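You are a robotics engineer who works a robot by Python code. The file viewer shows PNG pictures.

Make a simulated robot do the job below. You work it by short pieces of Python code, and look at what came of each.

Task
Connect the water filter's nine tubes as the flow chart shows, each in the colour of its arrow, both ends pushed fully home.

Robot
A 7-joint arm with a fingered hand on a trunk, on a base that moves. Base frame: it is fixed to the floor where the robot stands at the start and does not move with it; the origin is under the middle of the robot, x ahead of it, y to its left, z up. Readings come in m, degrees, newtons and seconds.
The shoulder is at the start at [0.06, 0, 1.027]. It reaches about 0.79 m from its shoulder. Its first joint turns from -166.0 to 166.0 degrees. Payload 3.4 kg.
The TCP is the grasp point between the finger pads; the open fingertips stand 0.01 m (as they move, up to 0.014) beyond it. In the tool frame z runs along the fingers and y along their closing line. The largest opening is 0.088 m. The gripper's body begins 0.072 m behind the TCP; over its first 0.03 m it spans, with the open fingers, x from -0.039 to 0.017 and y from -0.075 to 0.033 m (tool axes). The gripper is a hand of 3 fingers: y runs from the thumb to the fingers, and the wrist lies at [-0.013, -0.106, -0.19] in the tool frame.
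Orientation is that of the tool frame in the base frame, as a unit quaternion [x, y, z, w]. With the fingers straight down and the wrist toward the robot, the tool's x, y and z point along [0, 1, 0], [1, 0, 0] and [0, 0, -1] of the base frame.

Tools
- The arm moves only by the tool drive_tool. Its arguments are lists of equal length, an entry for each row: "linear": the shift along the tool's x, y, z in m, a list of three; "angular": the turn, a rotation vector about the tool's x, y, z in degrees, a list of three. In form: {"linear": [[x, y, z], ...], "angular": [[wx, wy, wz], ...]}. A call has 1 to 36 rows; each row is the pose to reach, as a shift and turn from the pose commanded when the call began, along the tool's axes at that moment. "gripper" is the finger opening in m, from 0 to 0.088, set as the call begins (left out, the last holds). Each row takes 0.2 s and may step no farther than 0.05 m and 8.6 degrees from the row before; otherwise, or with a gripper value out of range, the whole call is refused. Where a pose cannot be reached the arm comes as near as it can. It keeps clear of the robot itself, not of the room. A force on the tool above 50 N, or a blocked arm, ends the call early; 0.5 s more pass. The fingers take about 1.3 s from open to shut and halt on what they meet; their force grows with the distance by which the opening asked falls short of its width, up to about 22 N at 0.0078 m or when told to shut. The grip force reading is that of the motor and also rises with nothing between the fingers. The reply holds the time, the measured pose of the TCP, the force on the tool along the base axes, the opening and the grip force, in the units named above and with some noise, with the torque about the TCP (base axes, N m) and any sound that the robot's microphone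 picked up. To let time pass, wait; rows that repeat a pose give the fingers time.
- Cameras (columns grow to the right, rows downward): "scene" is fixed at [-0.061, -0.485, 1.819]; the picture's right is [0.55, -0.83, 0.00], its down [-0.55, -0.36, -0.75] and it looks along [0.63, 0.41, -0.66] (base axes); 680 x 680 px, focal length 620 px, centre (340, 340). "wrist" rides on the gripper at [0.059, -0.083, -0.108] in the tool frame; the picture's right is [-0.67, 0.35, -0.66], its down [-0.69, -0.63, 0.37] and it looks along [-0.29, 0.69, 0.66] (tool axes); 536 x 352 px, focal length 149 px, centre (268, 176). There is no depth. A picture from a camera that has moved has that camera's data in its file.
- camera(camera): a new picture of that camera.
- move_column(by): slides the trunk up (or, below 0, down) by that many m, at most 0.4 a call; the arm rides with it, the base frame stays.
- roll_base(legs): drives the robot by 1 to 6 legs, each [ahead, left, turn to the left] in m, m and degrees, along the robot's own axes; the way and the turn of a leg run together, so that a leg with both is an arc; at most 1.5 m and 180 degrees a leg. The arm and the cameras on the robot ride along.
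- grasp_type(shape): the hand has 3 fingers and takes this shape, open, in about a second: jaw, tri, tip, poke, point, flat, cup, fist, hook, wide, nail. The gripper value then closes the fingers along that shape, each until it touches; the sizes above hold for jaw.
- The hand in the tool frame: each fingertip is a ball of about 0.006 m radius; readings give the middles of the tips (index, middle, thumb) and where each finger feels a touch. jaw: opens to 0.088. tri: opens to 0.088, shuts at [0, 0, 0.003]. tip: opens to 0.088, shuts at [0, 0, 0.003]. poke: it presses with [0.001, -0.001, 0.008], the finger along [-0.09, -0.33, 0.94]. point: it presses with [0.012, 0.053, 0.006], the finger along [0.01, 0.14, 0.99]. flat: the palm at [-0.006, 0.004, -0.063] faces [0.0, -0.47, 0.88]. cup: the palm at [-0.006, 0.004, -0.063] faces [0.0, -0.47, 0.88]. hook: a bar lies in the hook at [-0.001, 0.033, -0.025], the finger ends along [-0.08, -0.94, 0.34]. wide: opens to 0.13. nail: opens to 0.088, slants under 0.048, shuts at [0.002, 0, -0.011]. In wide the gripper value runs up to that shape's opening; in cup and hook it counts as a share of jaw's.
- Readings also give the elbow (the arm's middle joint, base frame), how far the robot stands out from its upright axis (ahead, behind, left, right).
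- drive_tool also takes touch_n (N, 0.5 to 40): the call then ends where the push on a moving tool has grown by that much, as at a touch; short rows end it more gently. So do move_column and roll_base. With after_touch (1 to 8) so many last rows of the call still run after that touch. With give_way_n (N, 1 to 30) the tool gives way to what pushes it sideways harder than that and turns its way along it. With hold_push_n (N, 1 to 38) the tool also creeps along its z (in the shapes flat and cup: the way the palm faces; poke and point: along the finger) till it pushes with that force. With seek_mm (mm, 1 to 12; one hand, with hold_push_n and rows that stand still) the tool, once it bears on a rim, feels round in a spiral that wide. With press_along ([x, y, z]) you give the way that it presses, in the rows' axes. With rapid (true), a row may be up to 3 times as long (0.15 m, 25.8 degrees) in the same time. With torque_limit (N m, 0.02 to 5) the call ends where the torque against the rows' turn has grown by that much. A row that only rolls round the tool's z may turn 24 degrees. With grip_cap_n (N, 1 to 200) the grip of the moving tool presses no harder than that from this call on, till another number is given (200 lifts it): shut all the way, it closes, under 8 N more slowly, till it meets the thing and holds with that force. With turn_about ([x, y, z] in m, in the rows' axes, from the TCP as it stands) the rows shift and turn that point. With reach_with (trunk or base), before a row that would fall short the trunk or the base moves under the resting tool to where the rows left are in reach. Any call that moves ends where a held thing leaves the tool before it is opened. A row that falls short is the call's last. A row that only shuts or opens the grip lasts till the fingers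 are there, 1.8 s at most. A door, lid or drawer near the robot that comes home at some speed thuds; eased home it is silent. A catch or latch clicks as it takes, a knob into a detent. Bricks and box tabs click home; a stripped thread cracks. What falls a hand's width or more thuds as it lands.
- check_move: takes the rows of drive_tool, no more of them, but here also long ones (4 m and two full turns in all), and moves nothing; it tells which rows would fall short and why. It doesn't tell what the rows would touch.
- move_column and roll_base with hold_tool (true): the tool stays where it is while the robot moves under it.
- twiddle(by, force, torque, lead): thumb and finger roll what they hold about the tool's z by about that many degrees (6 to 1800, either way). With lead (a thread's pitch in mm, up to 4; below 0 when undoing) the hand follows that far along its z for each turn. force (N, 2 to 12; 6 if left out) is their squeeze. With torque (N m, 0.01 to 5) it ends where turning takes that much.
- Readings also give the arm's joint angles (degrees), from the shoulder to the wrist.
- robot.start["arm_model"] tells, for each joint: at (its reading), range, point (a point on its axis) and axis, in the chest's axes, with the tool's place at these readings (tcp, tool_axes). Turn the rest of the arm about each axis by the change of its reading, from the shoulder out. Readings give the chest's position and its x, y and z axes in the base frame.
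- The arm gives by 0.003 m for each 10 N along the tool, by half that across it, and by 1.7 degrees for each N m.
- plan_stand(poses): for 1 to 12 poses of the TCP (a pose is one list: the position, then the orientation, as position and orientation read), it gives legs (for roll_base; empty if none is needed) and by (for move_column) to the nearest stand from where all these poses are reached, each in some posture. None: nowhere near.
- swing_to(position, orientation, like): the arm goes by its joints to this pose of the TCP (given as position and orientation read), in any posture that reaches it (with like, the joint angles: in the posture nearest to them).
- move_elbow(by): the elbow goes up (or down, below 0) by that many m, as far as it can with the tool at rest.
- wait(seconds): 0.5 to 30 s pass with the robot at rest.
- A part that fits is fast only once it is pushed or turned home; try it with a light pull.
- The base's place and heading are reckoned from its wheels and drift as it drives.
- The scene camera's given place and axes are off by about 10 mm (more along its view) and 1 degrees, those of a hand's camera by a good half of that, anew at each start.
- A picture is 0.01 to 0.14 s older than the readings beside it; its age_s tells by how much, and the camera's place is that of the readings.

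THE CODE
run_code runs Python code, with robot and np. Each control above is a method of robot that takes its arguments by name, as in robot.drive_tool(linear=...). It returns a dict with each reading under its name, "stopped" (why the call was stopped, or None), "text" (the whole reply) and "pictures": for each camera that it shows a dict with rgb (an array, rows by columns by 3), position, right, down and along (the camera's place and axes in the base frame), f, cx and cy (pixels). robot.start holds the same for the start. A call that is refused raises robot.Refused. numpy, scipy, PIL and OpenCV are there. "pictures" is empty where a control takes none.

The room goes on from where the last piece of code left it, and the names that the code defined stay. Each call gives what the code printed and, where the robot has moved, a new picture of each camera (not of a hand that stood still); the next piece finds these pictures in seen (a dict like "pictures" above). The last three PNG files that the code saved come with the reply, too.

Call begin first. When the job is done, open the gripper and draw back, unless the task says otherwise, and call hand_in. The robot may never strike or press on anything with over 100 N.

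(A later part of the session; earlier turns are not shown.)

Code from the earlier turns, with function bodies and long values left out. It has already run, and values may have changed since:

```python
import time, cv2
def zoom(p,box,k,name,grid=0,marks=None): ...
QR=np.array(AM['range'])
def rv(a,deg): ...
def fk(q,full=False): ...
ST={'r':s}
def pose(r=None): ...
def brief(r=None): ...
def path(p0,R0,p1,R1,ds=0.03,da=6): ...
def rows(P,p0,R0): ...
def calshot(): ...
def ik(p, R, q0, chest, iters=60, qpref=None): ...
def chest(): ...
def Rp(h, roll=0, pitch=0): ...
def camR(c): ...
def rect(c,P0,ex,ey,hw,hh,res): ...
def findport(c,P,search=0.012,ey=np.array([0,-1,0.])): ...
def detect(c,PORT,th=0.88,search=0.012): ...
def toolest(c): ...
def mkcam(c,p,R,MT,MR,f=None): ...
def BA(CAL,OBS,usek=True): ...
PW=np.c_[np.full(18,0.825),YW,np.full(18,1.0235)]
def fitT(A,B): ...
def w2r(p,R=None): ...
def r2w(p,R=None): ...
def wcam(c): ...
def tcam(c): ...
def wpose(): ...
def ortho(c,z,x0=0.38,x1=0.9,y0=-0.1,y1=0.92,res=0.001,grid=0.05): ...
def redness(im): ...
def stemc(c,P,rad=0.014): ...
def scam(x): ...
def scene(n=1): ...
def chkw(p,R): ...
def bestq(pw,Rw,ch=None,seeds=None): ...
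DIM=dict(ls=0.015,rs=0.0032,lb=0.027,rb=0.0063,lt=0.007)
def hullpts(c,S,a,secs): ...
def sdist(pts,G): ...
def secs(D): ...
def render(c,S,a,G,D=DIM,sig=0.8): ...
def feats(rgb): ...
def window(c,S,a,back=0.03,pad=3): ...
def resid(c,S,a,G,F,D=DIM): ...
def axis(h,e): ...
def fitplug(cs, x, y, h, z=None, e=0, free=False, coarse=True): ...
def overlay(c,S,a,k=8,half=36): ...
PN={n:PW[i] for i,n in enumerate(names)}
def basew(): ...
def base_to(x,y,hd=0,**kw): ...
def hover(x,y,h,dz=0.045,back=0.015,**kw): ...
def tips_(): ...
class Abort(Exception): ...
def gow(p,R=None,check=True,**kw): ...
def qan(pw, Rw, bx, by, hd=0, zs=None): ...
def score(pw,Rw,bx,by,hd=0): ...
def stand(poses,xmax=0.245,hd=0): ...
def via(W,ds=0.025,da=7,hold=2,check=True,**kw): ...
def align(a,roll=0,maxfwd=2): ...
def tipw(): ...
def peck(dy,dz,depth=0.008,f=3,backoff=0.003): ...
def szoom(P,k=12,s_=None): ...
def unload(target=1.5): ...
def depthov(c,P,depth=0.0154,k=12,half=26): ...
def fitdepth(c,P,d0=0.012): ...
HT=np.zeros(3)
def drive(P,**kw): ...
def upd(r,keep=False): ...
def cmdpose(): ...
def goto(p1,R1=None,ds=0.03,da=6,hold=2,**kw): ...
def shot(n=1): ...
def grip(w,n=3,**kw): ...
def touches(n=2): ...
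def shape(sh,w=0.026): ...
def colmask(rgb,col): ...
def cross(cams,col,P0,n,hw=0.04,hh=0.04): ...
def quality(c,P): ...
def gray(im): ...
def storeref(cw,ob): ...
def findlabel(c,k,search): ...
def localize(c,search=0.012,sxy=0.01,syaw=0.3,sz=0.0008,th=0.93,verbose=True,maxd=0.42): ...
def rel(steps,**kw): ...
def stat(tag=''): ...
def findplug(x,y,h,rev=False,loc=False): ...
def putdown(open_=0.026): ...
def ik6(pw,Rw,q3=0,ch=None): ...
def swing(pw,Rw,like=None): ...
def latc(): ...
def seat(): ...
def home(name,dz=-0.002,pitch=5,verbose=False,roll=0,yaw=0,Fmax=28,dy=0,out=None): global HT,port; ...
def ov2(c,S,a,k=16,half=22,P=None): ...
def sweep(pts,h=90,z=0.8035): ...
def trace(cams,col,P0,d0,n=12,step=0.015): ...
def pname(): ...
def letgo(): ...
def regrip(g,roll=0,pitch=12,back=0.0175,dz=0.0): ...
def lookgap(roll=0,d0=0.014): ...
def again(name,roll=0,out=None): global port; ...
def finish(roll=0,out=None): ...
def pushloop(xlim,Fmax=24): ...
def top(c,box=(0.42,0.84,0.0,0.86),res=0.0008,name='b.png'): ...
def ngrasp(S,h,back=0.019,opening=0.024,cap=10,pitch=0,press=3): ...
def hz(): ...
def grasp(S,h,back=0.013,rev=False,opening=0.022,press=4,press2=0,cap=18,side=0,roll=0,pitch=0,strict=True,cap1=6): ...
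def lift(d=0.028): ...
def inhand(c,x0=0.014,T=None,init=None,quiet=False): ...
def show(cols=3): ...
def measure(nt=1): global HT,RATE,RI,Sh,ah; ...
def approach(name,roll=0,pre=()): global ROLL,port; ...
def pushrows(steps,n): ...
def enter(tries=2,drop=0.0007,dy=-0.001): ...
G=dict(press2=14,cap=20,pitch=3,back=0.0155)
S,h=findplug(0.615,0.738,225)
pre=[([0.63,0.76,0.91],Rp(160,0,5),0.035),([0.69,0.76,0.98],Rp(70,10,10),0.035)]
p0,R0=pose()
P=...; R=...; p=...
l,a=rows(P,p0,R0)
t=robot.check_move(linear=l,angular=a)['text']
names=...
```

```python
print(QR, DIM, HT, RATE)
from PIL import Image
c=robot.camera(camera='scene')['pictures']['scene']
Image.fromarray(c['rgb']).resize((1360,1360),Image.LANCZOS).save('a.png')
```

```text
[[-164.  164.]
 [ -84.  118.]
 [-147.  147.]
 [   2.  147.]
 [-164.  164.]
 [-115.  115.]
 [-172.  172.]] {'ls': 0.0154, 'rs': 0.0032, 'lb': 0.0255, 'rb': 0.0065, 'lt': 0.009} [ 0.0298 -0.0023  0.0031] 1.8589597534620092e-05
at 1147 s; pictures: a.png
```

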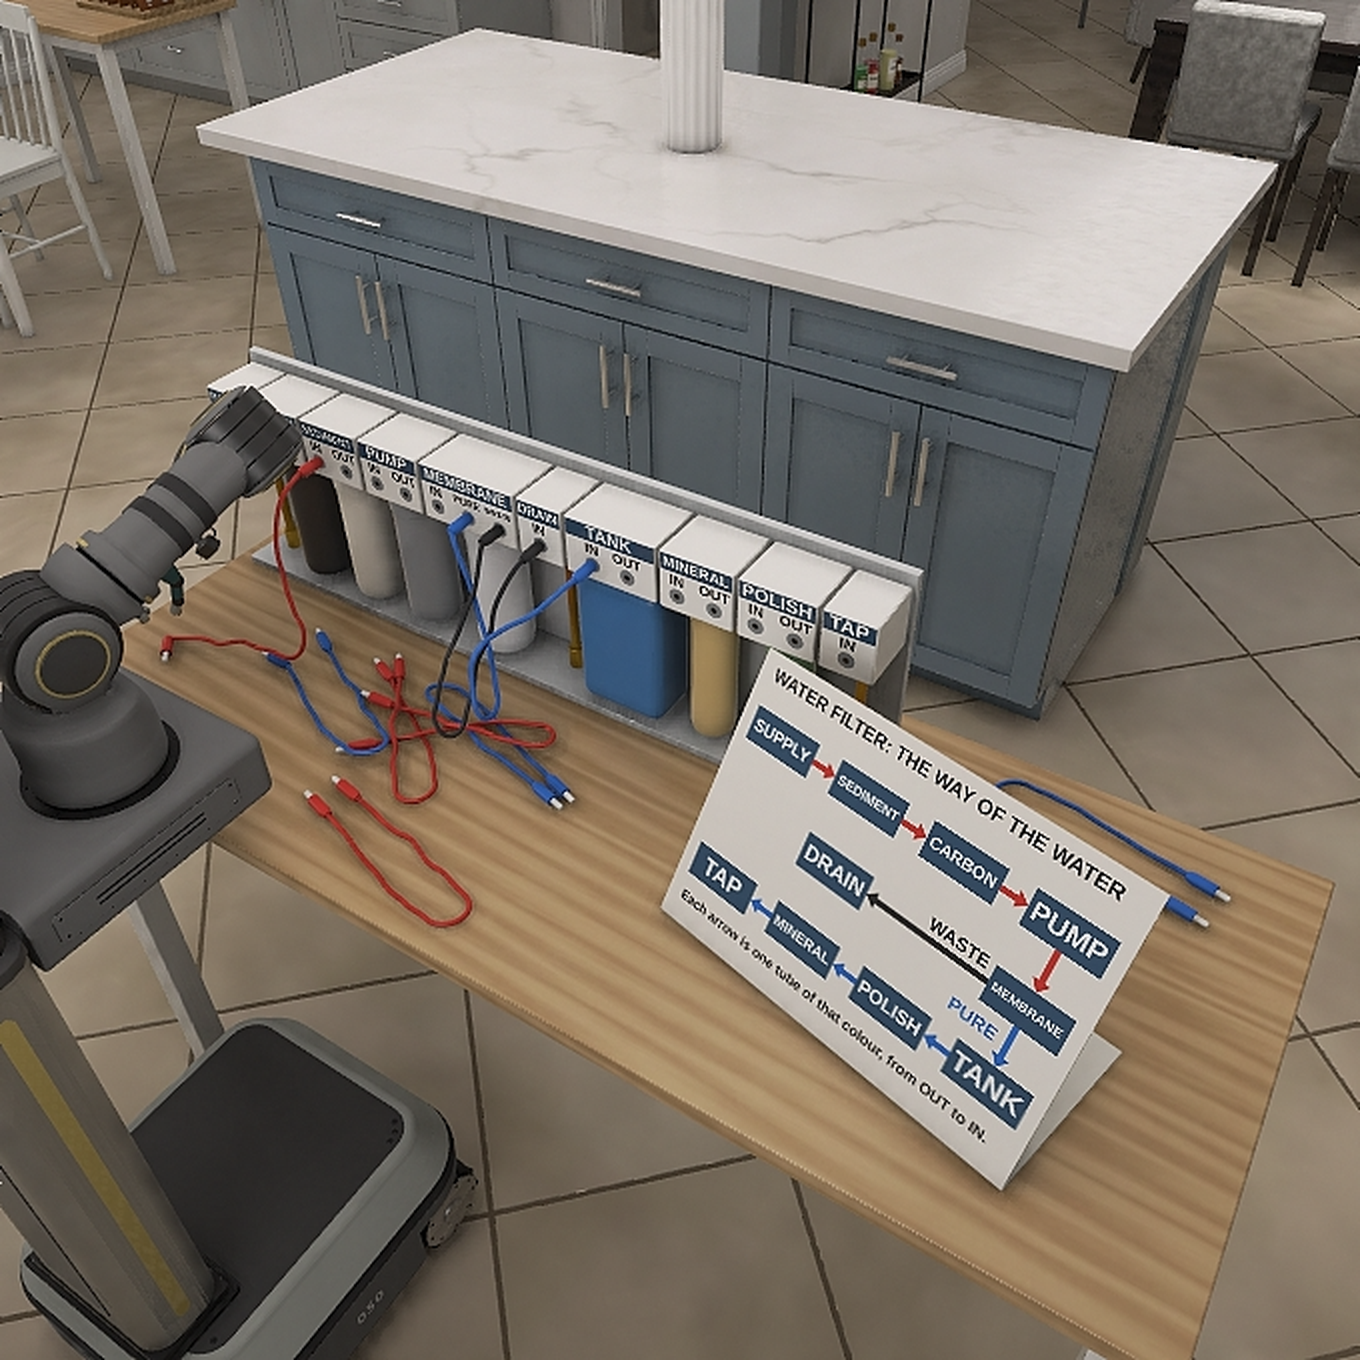

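```python
print(S,h,basew(),chest())
W=[([0.627,0.748,0.81],Rp(223,0,3)),([0.63,0.75,0.84],Rp(223,0,3)),([0.63,0.76,0.91],Rp(160)),([0.69,0.76,0.98],Rp(70,10,10)),([0.725,0.77,1.025],Rp(0,29,10)),([0.768,0.77,1.025],Rp(0,29,0)),([0.81,0.77,1.022],Rp(0,29,0))]
for p,R in W:
    print(p,[None if q is None else q.round(0).tolist() for q3 in (0,-25,25) for q in [ik6(np.array(p),R,q3)]])
```

```text
[0.6167 0.7381 0.8081] 222.7518796804107 (np.float64(0.30450589225415015), np.float64(0.4738130147179801), np.float64(-0.15098815341131777)) (0.3, 0.4753, 1.1175, 1.8)
[0.627, 0.748, 0.81] [[-32.0, 52.0, 0.0, 98.0, 47.0, 52.0, -138.0], [-52.0, 56.0, -25.0, 98.0, 67.0, 65.0, -147.0], [-11.0, 56.0, 25.0, 98.0, 21.0, 44.0, -121.0]]
[0.63, 0.75, 0.84] [[-32.0, 47.0, 0.0, 99.0, 45.0, 55.0, -134.0], [-52.0, 51.0, -25.0, 99.0, 64.0, 66.0, -143.0], [-11.0, 51.0, 25.0, 99.0, 22.0, 47.0, -120.0]]
[0.63, 0.76, 0.91] [[-38.0, 19.0, 0.0, 131.0, 97.0, 19.0, -124.0], [-62.0, 21.0, -25.0, 131.0, 99.0, 26.0, -122.0], [-14.0, 21.0, 25.0, 131.0, 95.0, 12.0, -127.0]]
[0.69, 0.76, 0.98] [[-48.0, 16.0, 0.0, 115.0, -39.0, 36.0, 100.0], [-71.0, 17.0, -25.0, 115.0, -27.0, 33.0, 91.0], [-25.0, 17.0, 25.0, 115.0, -49.0, 39.0, 106.0]]
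[0.725, 0.77, 1.025] [[-44.0, 24.0, 0.0, 92.0, -14.0, 63.0, 141.0], [-64.0, 26.0, -25.0, 92.0, -2.0, 62.0, 133.0], [-24.0, 26.0, 25.0, 92.0, -26.0, 66.0, 149.0]]
[0.768, 0.77, 1.025] [[-38.0, 37.0, 0.0, 70.0, -7.0, 77.0, 129.0], [-53.0, 40.0, -25.0, 70.0, 9.0, 78.0, 120.0], [-22.0, 40.0, 25.0, 70.0, -22.0, 80.0, 138.0]]
[0.81, 0.77, 1.022] [[-35.0, 47.0, 0.0, 54.0, -7.0, 83.0, 126.0], [-47.0, 49.0, -25.0, 54.0, 12.0, 83.0, 118.0], [-22.0, 49.0, 25.0, 54.0, -25.0, 85.0, 133.0]]
at 1147 s; pictures: none, as the robot has not moved
```

```python
def chkpath(W,n=34):
    p0,R0=pose();P=[];p,R=p0,R0
    for w in W:
        p1,R1=w2r(np.array(w[0],float),w[1]);P+=path(p,R,p1,R1,0.05,12);p,R=p1,R1
    st=max(1,int(np.ceil(len(P)/n)));Q=P[st-1::st]+[P[-1]];l,a=rows(Q,p0,R0)
    return robot.check_move(linear=l,angular=a)['text']
for r1,r2 in ((15,25),(25,29),(20,20)):
    W=[([0.627,0.748,0.81],Rp(223,0,3)),([0.63,0.75,0.84],Rp(223,0,3)),([0.65,0.76,0.91],Rp(160,r1,10)),([0.69,0.77,0.98],Rp(80,r2,10)),([0.725,0.77,1.025],Rp(0,29,10)),([0.768,0.77,1.025],Rp(0,29,0)),([0.81,0.77,1.022],Rp(0,29,0))]
    print(r1,r2,chkpath(W))
```

```text
15 25 would fall short: row 19, 20, 21, 22, 23, 24, 25 (row 19: joint 6, 7 at its end (1 is at the shoulder); short by 0.002 m and 52.0 degrees; another posture of the arm reaches the last pose; with reach_with the robot looks for a place from which the rows are in reach)
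fingertips at the last pose, as now bent (base frame): [[0.802, 0.777, 1.01], [0.786, 0.776, 1.011], [0.793, 0.809, 1.03]]
25 29 would fall short: row 19, 20, 21, 22, 23, 24, 25 (row 19: joint 6, 7 at its end (1 is at the shoulder); short by 0.002 m and 52.0 degrees; another posture of the arm reaches the last pose; with reach_with the robot looks for a place from which the rows are in reach)
fingertips at the last pose, as now bent (base frame): [[0.802, 0.777, 1.01], [0.786, 0.776, 1.011], [0.793, 0.809, 1.03]]
20 20 would fall short: row 19, 20, 21, 22, 23, 24, 25 (row 19: joint 6, 7 at its end (1 is at the shoulder); short by 0.002 m and 51.0 degrees; another posture of the arm reaches the last pose; with reach_with the robot looks for a place from which the rows are in reach)
fingertips at the last pose, as now bent (base frame): [[0.802, 0.777, 1.01], [0.786, 0.776, 1.011], [0.793, 0.809, 1.03]]
at 1147 s; pictures: scene, wrist
```

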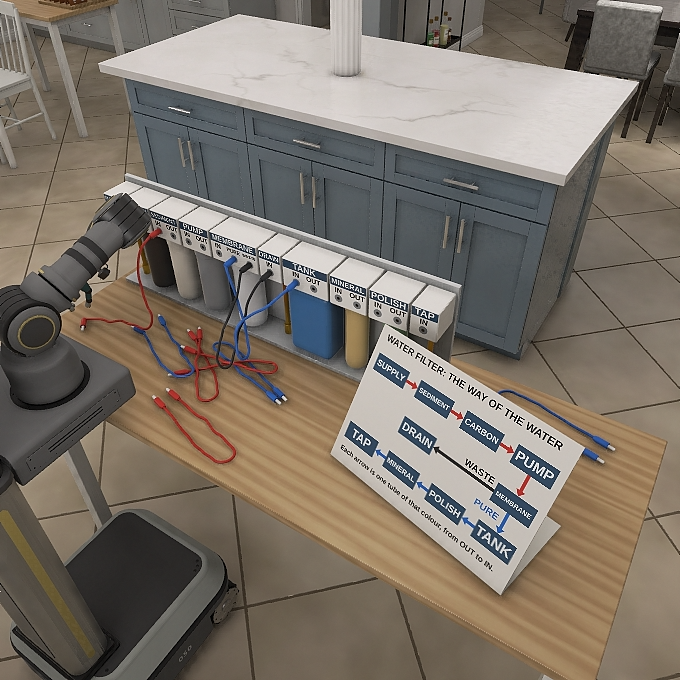

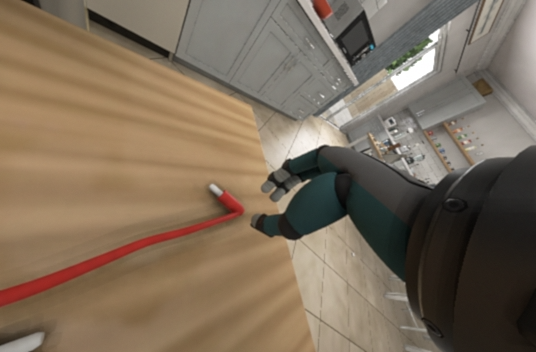

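```python
P=np.array([0.627,0.776,0.88]);R=Rp(225)
gow(P,R)
q=ik6(P,R,-5);print(q)
swing(P,R,like=q);brief()
for r1,r2 in ((15,25),(25,29)):
    W=[([0.627,0.748,0.81],Rp(223,0,3)),([0.63,0.75,0.84],Rp(223,0,3)),([0.65,0.76,0.91],Rp(160,r1,10)),([0.69,0.77,0.98],Rp(80,r2,10)),([0.725,0.77,1.025],Rp(0,29,10)),([0.768,0.77,1.025],Rp(0,29,0)),([0.81,0.77,1.022],Rp(0,29,0))]
    print(r1,r2,chkpath(W))
```

```text
[ -38.8092   41.5488   -5.       99.5293   48.5346   58.2027 -133.925 ]
t 1151.0 p [0.6124 0.7892 0.8851] F [-0.2, 0.2, 0.1] w 0.0251 ff 0.0 q [-35.9, 40.9, -1.6, 99.7, 45.8, 57.2, -132.1] base [0.3005, 0.4764, 1.8] stop None
15 25 would fall short: row 20, 21, 22, 23, 24, 25, 26 (row 20: joint 6, 7 at its end (1 is at the shoulder); short by 0.002 m and 52.0 degrees; another posture of the arm reaches the last pose; with reach_with the robot looks for a place from which the rows are in reach)
fingertips at the last pose, as now bent (base frame): [[0.805, 0.776, 1.008], [0.789, 0.775, 1.009], [0.796, 0.808, 1.029]]
25 29 would fall short: row 20, 21, 22, 23, 24, 25, 26 (row 20: joint 6, 7 at its end (1 is at the shoulder); short by 0.003 m and 52.0 degrees; another posture of the arm reaches the last pose; with reach_with the robot looks for a place from which the rows are in reach)
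fingertips at the last pose, as now bent (base frame): [[0.805, 0.776, 1.008], [0.789, 0.775, 1.009], [0.796, 0.808, 1.029]]
at 1151 s; pictures: scene, wrist
```

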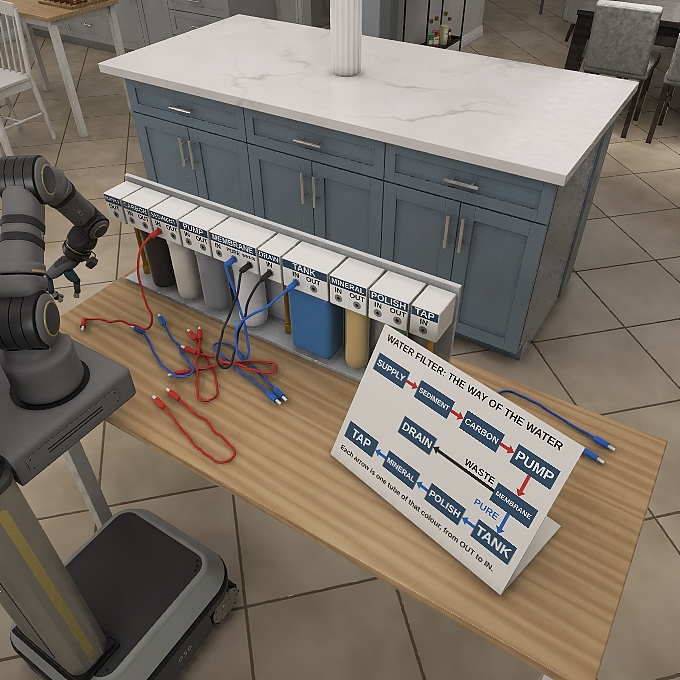

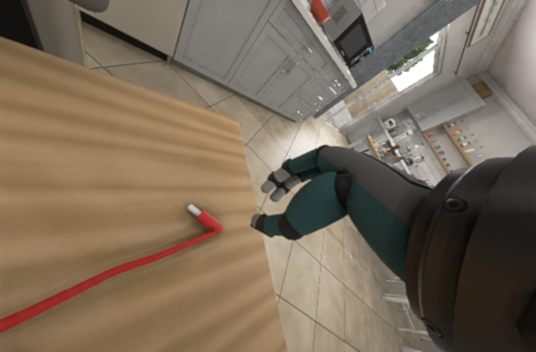

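```python
def jtrace(W,q0=None,pr=3,w3=0.05):
    ch=chest();Rc=rv([0,0,1],ch[3]);q=np.array(q0 if q0 is not None else ST['r']['joints'] if 'joints' in ST['r'] else None,float)
    p,R=pose();P=[]
    for w in W:
        p1,R1=w2r(np.array(w[0],float),w[1]);P+=path(p,R,p1,R1,0.02,5);p,R=p1,R1
    for i,(p,R) in enumerate(P):
        pl=Rc.T@(p-np.array(ch[:3]));Rl=Rc.T@R
        for it in range(15):
            pp,RR,pts,axs=fk(q,True);e=np.r_[pl-pp,0.25*cv2.Rodrigues(Rl@RR.T)[0].ravel()]
            if np.linalg.norm(e)<2e-4:break
            J=np.vstack([np.cross(axs,pp-pts).T,0.25*axs.T]);dq=np.linalg.solve(J.T@J+1e-4*np.eye(7),J.T@e)
            q=np.clip(q+np.degrees(dq),QR[:,0],QR[:,1])
        if i%pr==0 or i==len(P)-1:
            pw,Rw=r2w(p,R);print(i,pw.round(3),round(np.degrees(np.arctan2(Rw[1,0],Rw[0,0]))),q.round(0),round(np.linalg.norm(e),4))
print(ST['r'].keys())
jk=[k for k in ST['r'] if 'joint' in k][0]
W=[([0.627,0.748,0.81],Rp(223,0,3)),([0.63,0.75,0.84],Rp(223,0,3)),([0.65,0.76,0.91],Rp(160,25,10)),([0.69,0.77,0.98],Rp(80,29,10)),([0.725,0.77,1.025],Rp(0,29,10)),([0.768,0.77,1.025],Rp(0,29,0)),([0.81,0.77,1.022],Rp(0,29,0))]
jtrace(W,ST['r'][jk])
```

```text
dict_keys(['stopped', 'text', 'time', 'position', 'orientation', 'wrist_force', 'ft_torque', 'width', 'finger_force', 'shape', 'fingertips', 'joint angles', 'elbow', 'trunk travel left (down, up)', 'robot x, y, heading', 'stands out', 'chest position', 'chest axes', 'pictures'])
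0 [0.627 0.769 0.866] -136 [ -35.   43.   -1.  100.   46.   56. -134.] 0.0
3 [0.627 0.748 0.81 ] -137 [ -33.   52.   -1.   98.   48.   53. -138.] 0.0
6 [0.632 0.751 0.845] -142 [ -34.   46.   -3.  100.   48.   54. -131.] 0.0
9 [0.636 0.753 0.862] -156 [ -39.   42.   -7.  103.   49.   51. -116.] 0.0
12 [0.641 0.755 0.878] -170 [-44.  38. -11. 104.  48.  48. -98.] 0.0
15 [0.645 0.758 0.894] 175 [-51.  36. -17. 103.  45.  46. -79.] 0.0
18 [0.65 0.76 0.91] 160 [-58.  35. -23. 102.  40.  47. -59.] 0.0
21 [0.658 0.762 0.923] 145 [-60.  34. -28. 103.  41.  46. -45.] 0.0
24 [0.665 0.764 0.936] 130 [-64.  32. -32. 104.  41.  45. -31.] 0.0
27 [0.672 0.766 0.949] 115 [-68.  31. -37. 104.  40.  45. -15.] 0.0
30 [0.68  0.768 0.962] 100 [-73.  31. -43. 104.  38.  45.   2.] 0.0
33 [0.687 0.769 0.976] 85 [-78.  31. -49. 104.  36.  46.  19.] 0.0
36 [0.694 0.77  0.985] 71 [-84.  32. -55. 104.  34.  48.  35.] 0.0
39 [0.7   0.77  0.993] 56 [-88.  34. -60. 103.  34.  50.  50.] 0.0
42 [0.706 0.77  1.001] 42 [-92.  37. -65. 102.  34.  53.  65.] 0.0
45 [0.713 0.77  1.009] 28 [-95.  41. -69. 100.  34.  58.  79.] 0.0
48 [0.719 0.77  1.017] 14 [-95.  44. -72.  96.  35.  63.  93.] 0.0
51 [0.725 0.77  1.025] 0 [-95.  48. -75.  92.  37.  70. 107.] 0.0
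54 [0.768 0.77  1.025] 0 [-73.  54. -65.  70.  40.  85. 104.] 0.0
57 [0.81  0.77  1.022] 0 [-61.  61. -62.  54.  43.  90. 105.] 0.0
at 1151 s; pictures: none, as the robot has not moved
```

```python
W=[([0.63,0.75,0.86],Rp(223,0,3)),([0.65,0.76,0.91],Rp(160,25,10)),([0.67,0.765,0.945],Rp(120,29,10)),([0.69,0.77,0.98],Rp(80,29,10)),([0.707,0.77,1.0],Rp(40,29,10)),([0.725,0.77,1.025],Rp(0,29,10))]
for w in W:
    print(chkpath([w])[:150].replace('\n',' '))
    try:via([w],hold=0,da=8)
    except Abort as e:print('abort');break
    brief()
```

```text
every row is in reach fingertips at the last pose, as now bent (base frame): [[0.598, 0.771, 0.856], [0.609, 0.782, 0.856], [0.631, 0.75, 0.857]]
t 1152.6 p [0.6164 0.7617 0.8586] F [0.7, 0.5, 0.2] w 0.0251 ff 0.1 q [-32.8, 44.2, -2.1, 100.3, 45.9, 57.3, -134.0] base [0.3005, 0.4764, 1.8] stop None
every row is in reach fingertips at the last pose, as now bent (base frame): [[0.631, 0.793, 0.902], [0.647, 0.789, 0.9], [0.631, 0.758, 0.918]]
t 1154.9 p [0.6374 0.7764 0.9112] F [0.3, -0.6, 1.0] w 0.0251 ff 0.1 q [-56.2, 35.4, -22.1, 101.1, 38.9, 47.2, -58.1] base [0.3005, 0.4764, 1.8] stop None
every row is in reach fingertips at the last pose, as now bent (base frame): [[0.661, 0.795, 0.935], [0.67, 0.782, 0.934], [0.64, 0.769, 0.954]]
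t 1156.5 p [0.654  0.7791 0.9461] F [0.1, 0.5, -0.2] w 0.0251 ff 0.0 q [-65.9, 32.7, -35.1, 102.0, 38.0, 47.2, -17.9] base [0.3005, 0.4764, 1.8] stop None
every row is in reach fingertips at the last pose, as now bent (base frame): [[0.691, 0.794, 0.97], [0.69, 0.778, 0.968], [0.658, 0.787, 0.989]]
t 1158.1 p [0.6764 0.7865 0.981 ] F [0.5, 0.2, 0.2] w 0.0251 ff 0.0 q [-79.1, 31.7, -50.4, 103.2, 35.4, 47.3, 24.0] base [0.3005, 0.4764, 1.8] stop None
every row is in reach fingertips at the last pose, as now bent (base frame): [[0.709, 0.782, 0.99], [0.698, 0.771, 0.988], [0.679, 0.798, 1.009]]
t 1159.7 p [0.6917 0.7863 1.0007] F [0.9, 0.6, 1.4] w 0.0251 ff 0.2 q [-92.7, 37.4, -65.9, 102.4, 34.0, 52.9, 66.7] base [0.3005, 0.4764, 1.8] stop None
every row is in reach fingertips at the last pose, as now bent (base frame): [[0.722, 0.773, 1.015], [0.706, 0.772, 1.013], [0.709, 0.805, 1.034]]
t 1161.3 p [0.7104 0.7865 1.0278] F [0.0, -0.4, 0.0] w 0.0251 ff 0.1 q [-94.3, 47.5, -73.9, 92.1, 35.6, 69.3, 107.5] base [0.3005, 0.4764, 1.8] stop None
at 1161 s; pictures: scene, wrist
```

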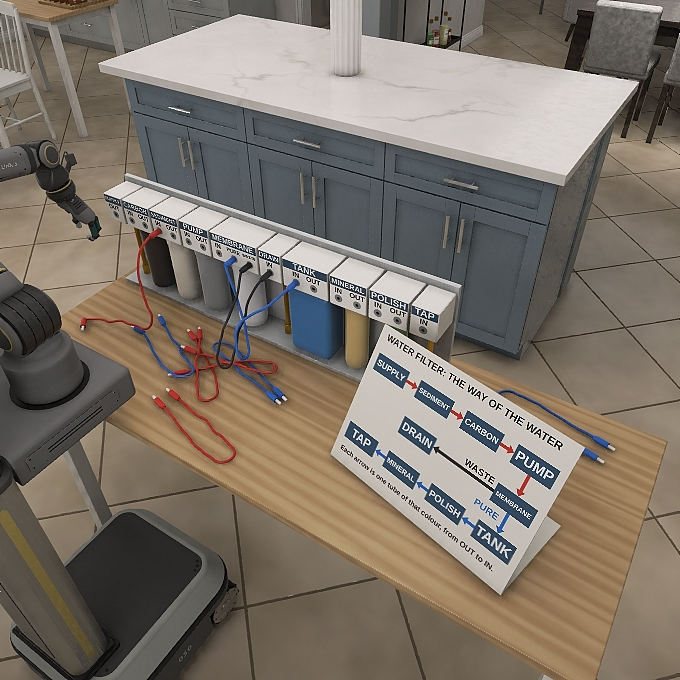

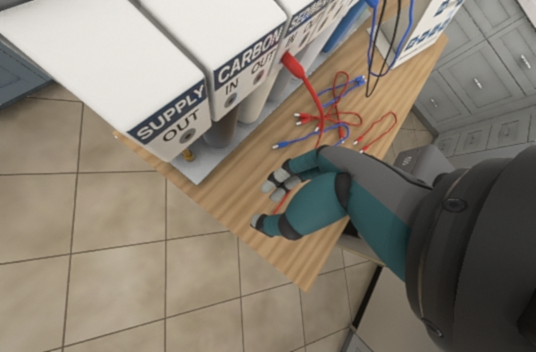

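```python
c=shot(2);localize(c)
via([([0.707,0.77,1.0],Rp(40,29,10)),([0.69,0.77,0.98],Rp(80,29,10)),([0.67,0.765,0.945],Rp(120,29,10))],hold=0,da=8)
via([([0.65,0.76,0.91],Rp(160,25,10)),([0.635,0.755,0.87],Rp(223,0,3))],da=8);brief()
S,h=findplug(0.6167,0.7381,222.8);brief();show()
```

```text
loc ports [0, 1, 2, 4] labels [0, 1, 3] d [-1.   1.4 -0.1  0.1] rms 0.56 yaw 2.05
t 1169.3 p [0.6208 0.7699 0.8705] F [1.1, 0.0, -0.4] w 0.0251 ff 0.0 q [-33.8, 43.4, -2.7, 98.9, 45.4, 58.7, -132.1] base [0.3005, 0.4764, 1.8] stop None
plug [0.6175 0.7385 0.8081] 222.8 1.08
t 1170.7 p [0.6279 0.7759 0.8474] F [0.8, 0.5, 0.2] w 0.0251 ff 0.0 q [-32.4, 47.0, -1.1, 97.7, 47.3, 54.8, -136.3] base [0.3005, 0.4764, 1.8] stop None
at 1171 s; pictures: scene, wrist, a.png
```

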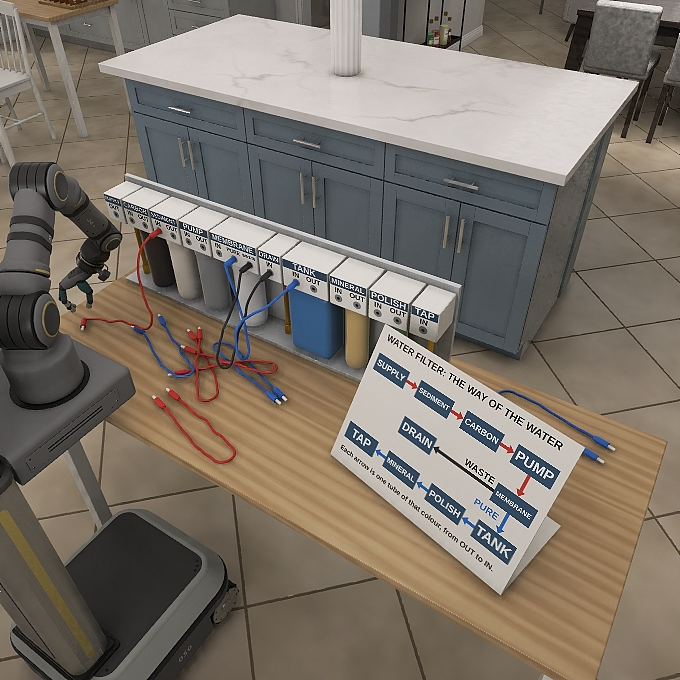

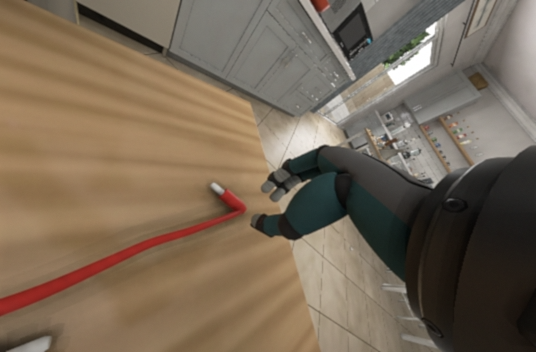

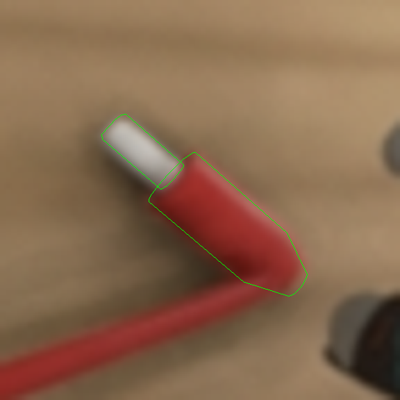

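```python
G2=dict(G);G2['back']=0.015
try:
    grasp(S,h,side=0.0035,**G2);lift()
    via([([0.65,0.76,0.90],Rp(160,22,10))],hold=0,da=8)
    approach('SUP_O',29,pre=[([0.69,0.77,0.97],Rp(80,29,10))])
    enter();finish(29)
except Abort as e:print('ABORT',e)
brief();show()
```

```text
dz 2.4 -> 0.6 Fz 14 shut 0.0083 19.6 [[5.9, 7.6, 4.5], [-8.2, 5.9, 2.7], [-0.8, -8.0, 3.2]]
loc ports [0, 1, 2, 4] labels [0, 1] d [ 1.  -0.8 -0.  -0.1] rms 0.53 yaw 1.99
t 1187.1 inhand: back 11.0 y -1.0 z 3.3 yaw 1.4 pitch 1.2 score 0.06 tip [26.4 -0.3  3.9]
t 1188.4 inhand: back 10.9 y -1.0 z 2.9 yaw 0.2 pitch 1.8 score 0.08 tip [26.3 -0.9  3.7]
rate 0.0
t 1191.5 try d [ 0.3  1.5 -3.6] F [-2.0, 0.5, -0.4] w 0.0078 stop 
  on d [ 0.1  0.3 -2.4] F [-3.2, -0.2, -0.5] w 0.007  
  on d [ 0.6  1.  -0.6] F [-3.4, -0.1, -0.8] w 0.007  
  on d [-0.4  0.5  2. ] F [-4.5, -1.5, -0.5] w 0.007  
  on d [ 1.9 -1.   2.9] F [-0.4, 0.6, 0.0] w 0.007  
t 1197.0 inhand: back 10.9 y -0.4 z 4.0 yaw 1.8 pitch 3.6 score 0.08 tip [26.2  0.4  5.6]
rate 0.0
t 1200.0 try d [ 4.1  1.1 -1. ] F [0.9, -0.9, -0.2] w 0.0063 stop 
  on d [6.6 0.1 0.4] F [-2.9, -1.7, 0.1] w 0.0064  
Traceback (most recent call last):
  File "code105", line 6, in <module>
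    enter();finish(29)
            ~~~~~~^^^^
  File "code74", line 3, in finish
    n=pname();FILLED.add(n)
  File "code72", line 2, in pname
    def pname(): return [n for n in names if PN[n] is port][0]
                                             ~~^^^
KeyError: 'ray'
at 1201 s; pictures: scene, wrist
```

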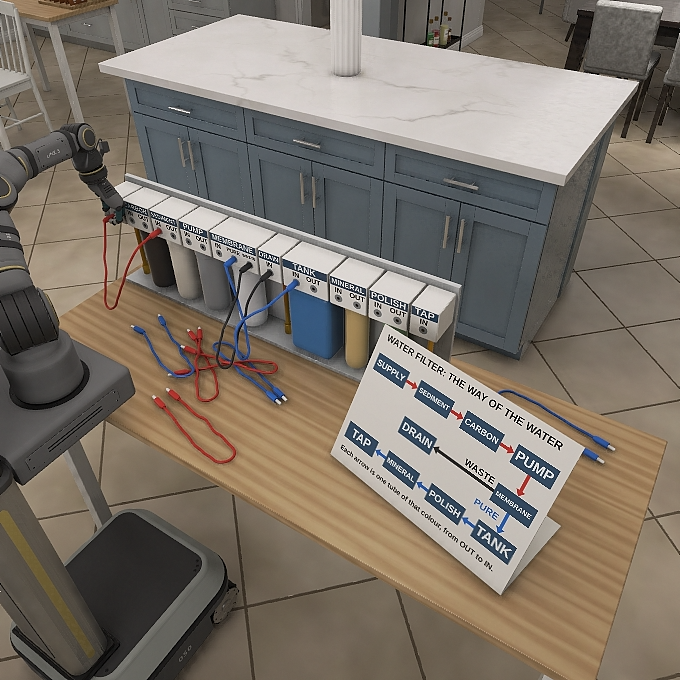

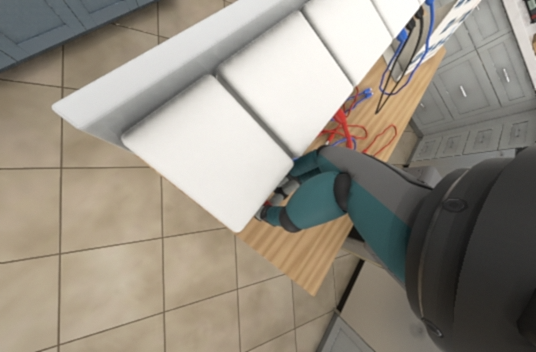

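```python
names=[min(PN,key=lambda n:np.linalg.norm(PN[n]-PW[k])) for k in range(18)];print(names)
try:
    finish(29)
except Abort as e:print('ABORT',e)
brief();show()
```

```text
['SUP_O', 'CAR_I', 'CAR_O', 'SED_I', 'SED_O', 'PUM_I', 'PUM_O', 'MEM_I', 'PURE', 'WASTE', 'DRAIN', 'TNK_I', 'TNK_O', 'MIN_I', 'MIN_O', 'POL_I', 'POL_O', 'TAP']
-19:[-6, 0, 1] -16:[-8, -1, 2]
regrip 0.0091 [-1.0, -1.8, -0.2] [[8.7, 8.6, 3.0], [-6.7, 5.5, 2.5], [-0.4, -7.0, 1.4]]
-22:[-9, -4, -1] -20:[-12, -3, 1] -18:[-10, -2, 0]snap -18:[-16, -1, 1] -14:[-15, 0, 0] -14:[-22, 0, 0]
gap mm 1.3  (dy -0.4 dz -0.0)
SUP_O ('snap', 1.3)
t 1218.8 p [0.7066 0.7886 1.0893] F [0.6, 0.7, 0.1] w 0.0256 ff 0.1 q [-101.3, 41.0, -79.9, 91.0, 27.8, 71.0, 112.0] base [0.3005, 0.4764, 1.8] stop None
at 1219 s; pictures: scene, wrist, a.png
```

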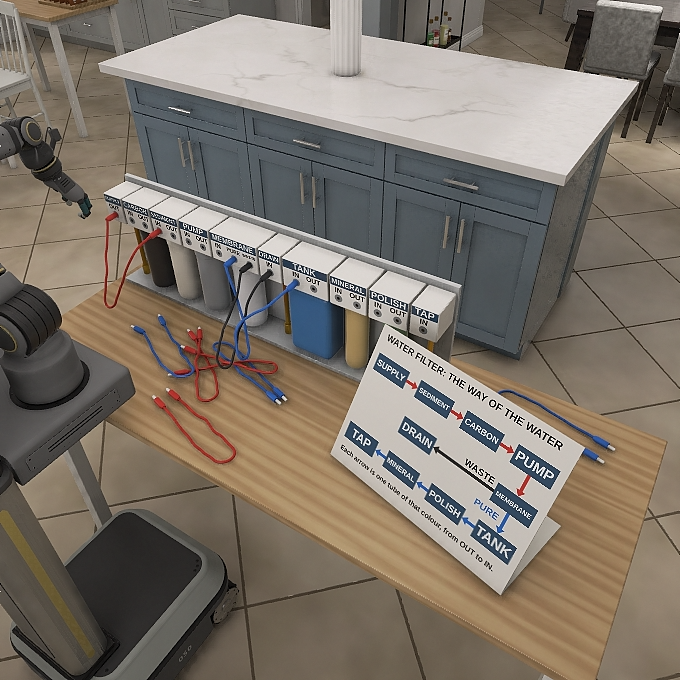

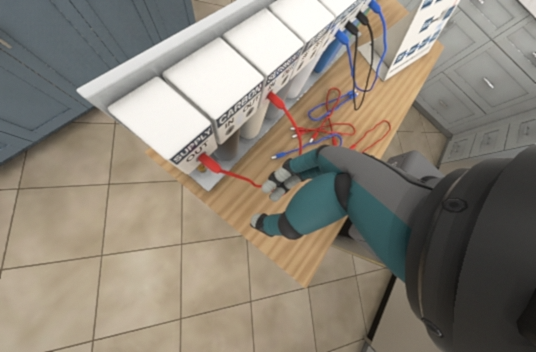

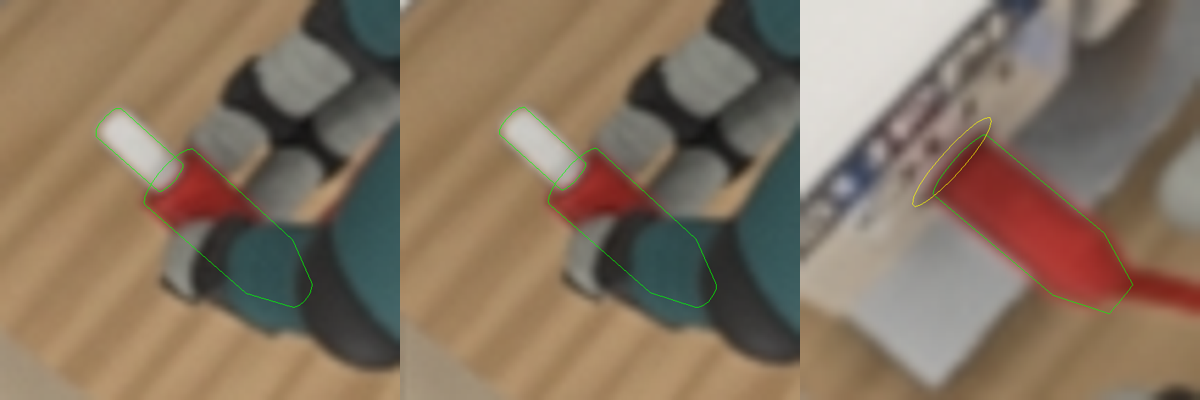

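```python
via([([0.66,0.66,1.08],Rp(0,10,10)),([0.63,0.52,1.02],Rp(20,0,0))])
c=shot(2);localize(c);cw=wcam(c);top(cw,(0.44,0.84,0.05,0.75),0.0006,'b.png')
top(scene(2),(0.44,0.84,0.05,0.75),0.0006,'a.png');brief()
```

```text
loc ports [5, 6, 7] labels [7] d [-0.6  0.9 -0.4 -0. ] rms 0.23 yaw 1.95
t 1223.7 p [0.6241 0.5343 1.0218] F [0.0, 0.1, 0.1] w 0.0256 ff 0.0 q [-83.1, -12.1, -47.4, 137.1, -46.6, 72.0, 130.7] base [0.3005, 0.4764, 1.8] stop None
at 1224 s; pictures: scene, wrist, b.png, a.png
```

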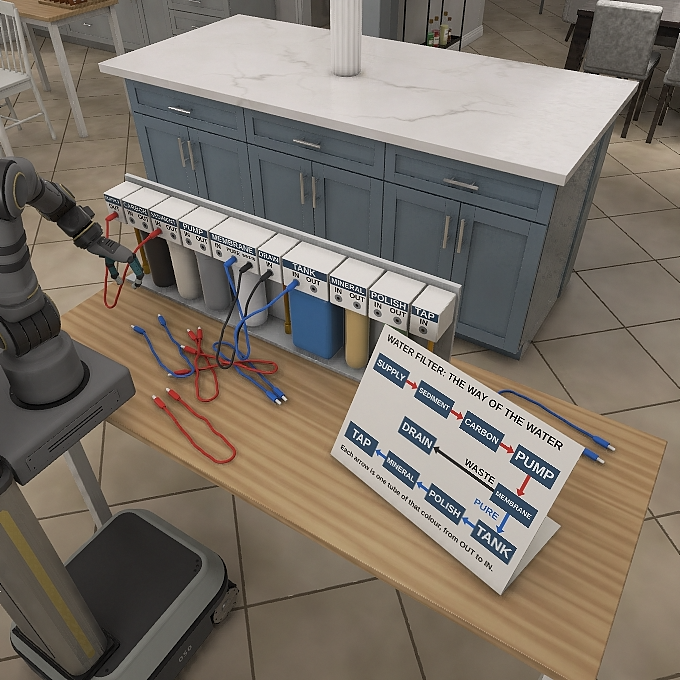

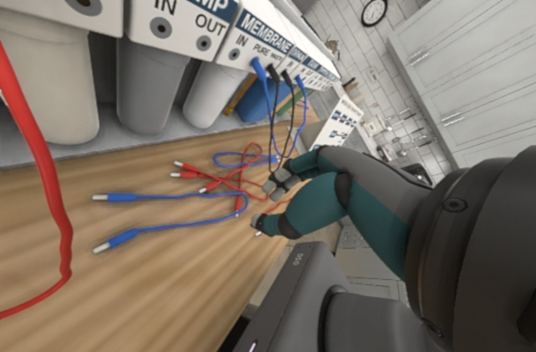

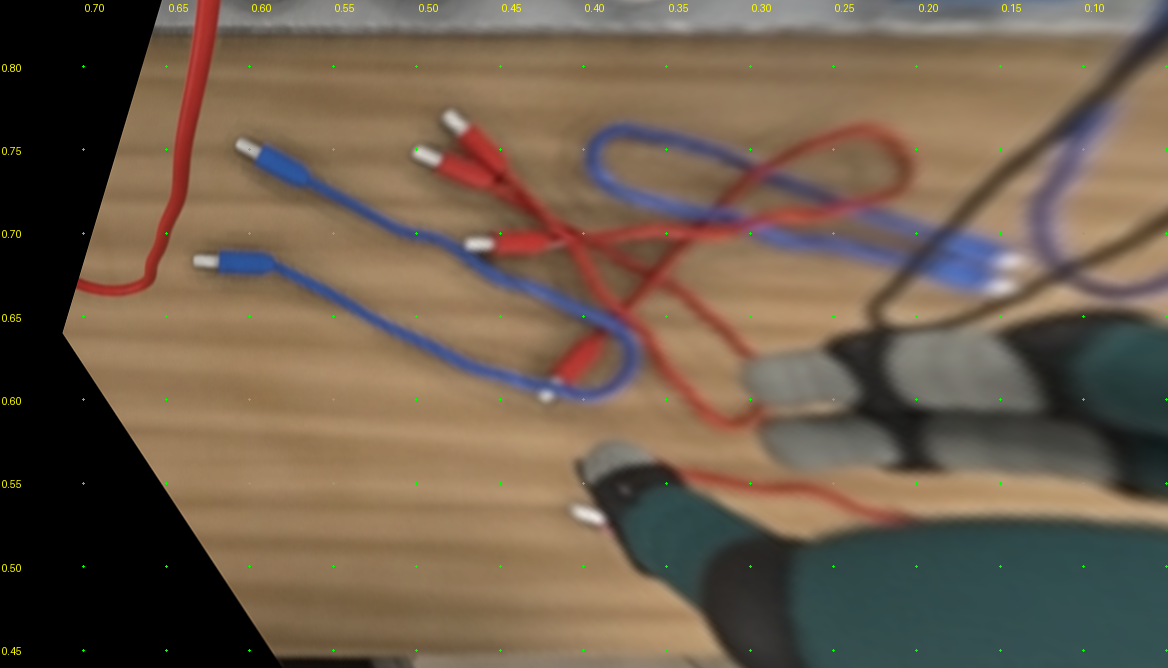

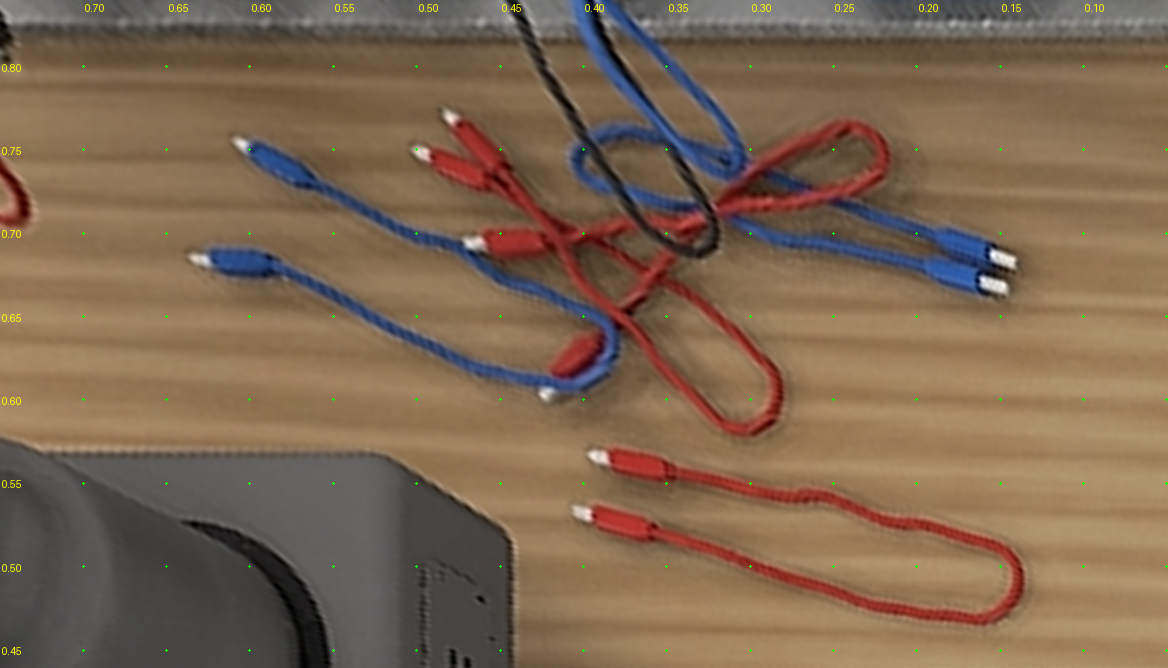

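```python
base_to(0.15,0.40)
p,R=wpose();print(p)
swing(np.array([0.60,0.50,0.93]),Rp(60));brief()
c=shot(2);localize(c);cw=wcam(c);top(cw,(0.50,0.80,0.28,0.70),0.0004,'b.png')
```

```text
base [ 0.149  0.401 -0.047] None
[0.4763 0.4468 1.0223]
t 1228.4 p [0.5948 0.5138 0.9341] F [0.6, -0.5, 0.2] w 0.0256 ff 0.0 q [-29.1, 18.5, -3.3, 125.5, -67.2, 31.7, 114.1] base [0.1467, 0.4002, 1.9] stop None
loc ports [6, 7] labels [7, 8] d [2.2 1.5 0.1 0. ] rms 0.24 yaw 1.95
at 1229 s; pictures: scene, wrist, b.png
```

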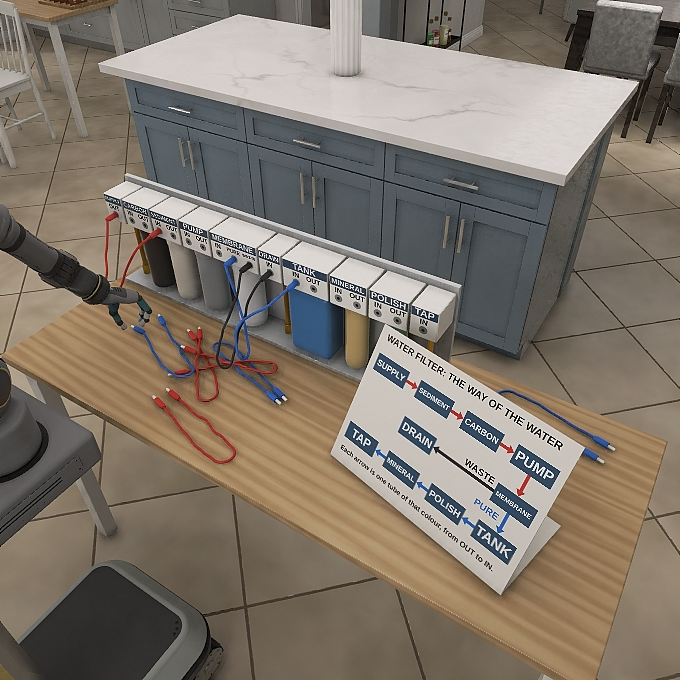

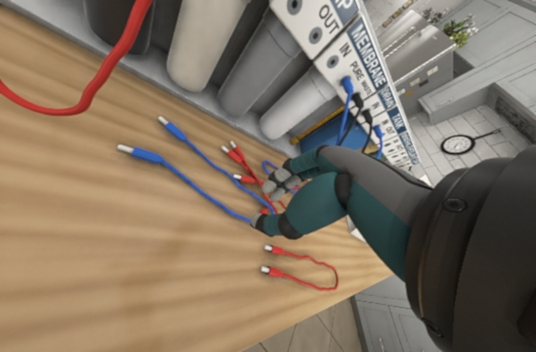

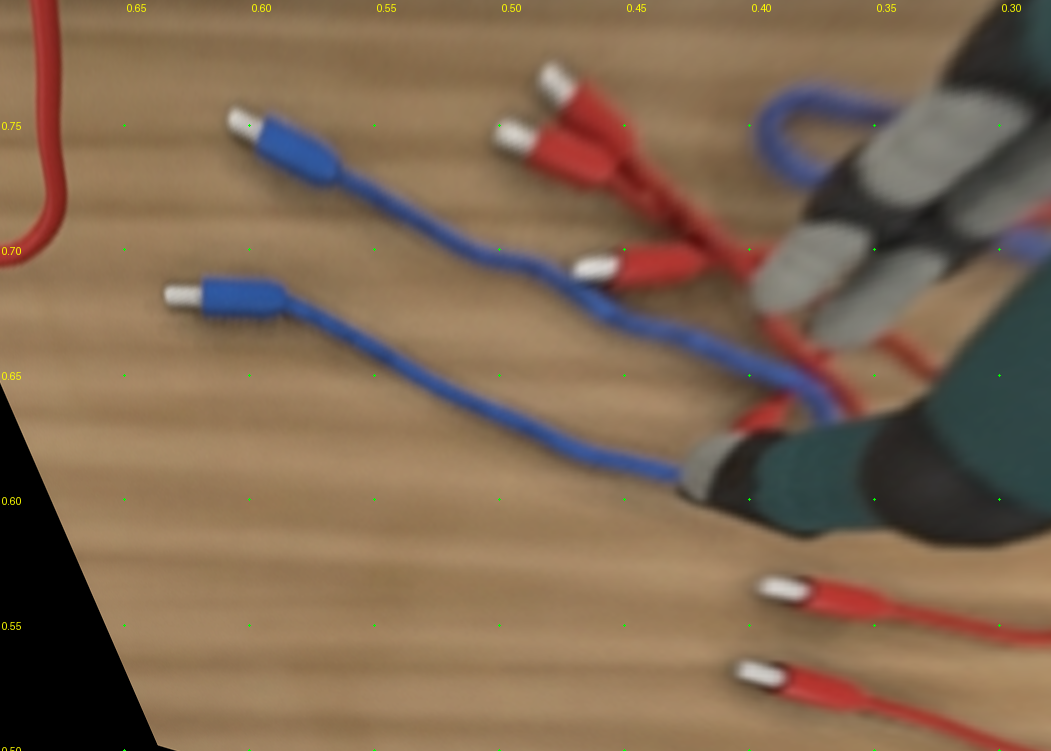

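```python
def pinch(x,y,h,opening=0.02,cap=8,press=3,zmax=0.813):
    R=Rp(h,0,3)
    if ST['r']['shape']!='jaw':shape('jaw',opening)
    via([([x,y,0.845],R),([x,y,0.822],R,0.01)],gripper=opening,hold=3)
    gow([x,y,0.802],R,ds=0.002,touch_n=2.5,hold=0,check=False);z=wpose()[0][2];print('z %.4f'%z)
    if z>zmax:
        gow([x,y,0.85],R);raise Abort('landed on something')
    Z=[[0,0,0]]
    r=upd(robot.drive_tool(linear=Z*4,angular=Z*4,gripper=0.0,grip_cap_n=6,hold_push_n=press))
    r=grip(0.0,2,grip_cap_n=cap);print('shut',r['width'],r['finger_force'],r.get('touch'))
def sview(box=(40,230,340,480),k=4,name='a.png'):
    s=scene();zoom(s,box,k,None).save(name) if hasattr(zoom(s,box,k,None),'save') else Image.fromarray(zoom(s,box,k,None)).save(name)
try:
    pinch(0.6135,0.45,78);lift(0.03)
    gow([0.60,0.46,0.88],Rp(78,0,3),ds=0.015)
except Abort as e:print('ABORT',e)
brief();sview()
```

```text
z 0.8099
shut 0.0 7.9 [None, [-0.0109, 0.0041, 0.0112], None]
t 1242.7 p [0.5971 0.4738 0.8805] F [-0.2, 0.6, -1.0] w 0.0 ff 8.3 q [13.0, 26.3, 25.8, 133.2, -125.0, 24.7, 140.8] base [0.1467, 0.4002, 1.9] stop None
at 1243 s; pictures: scene, wrist, a.png
```

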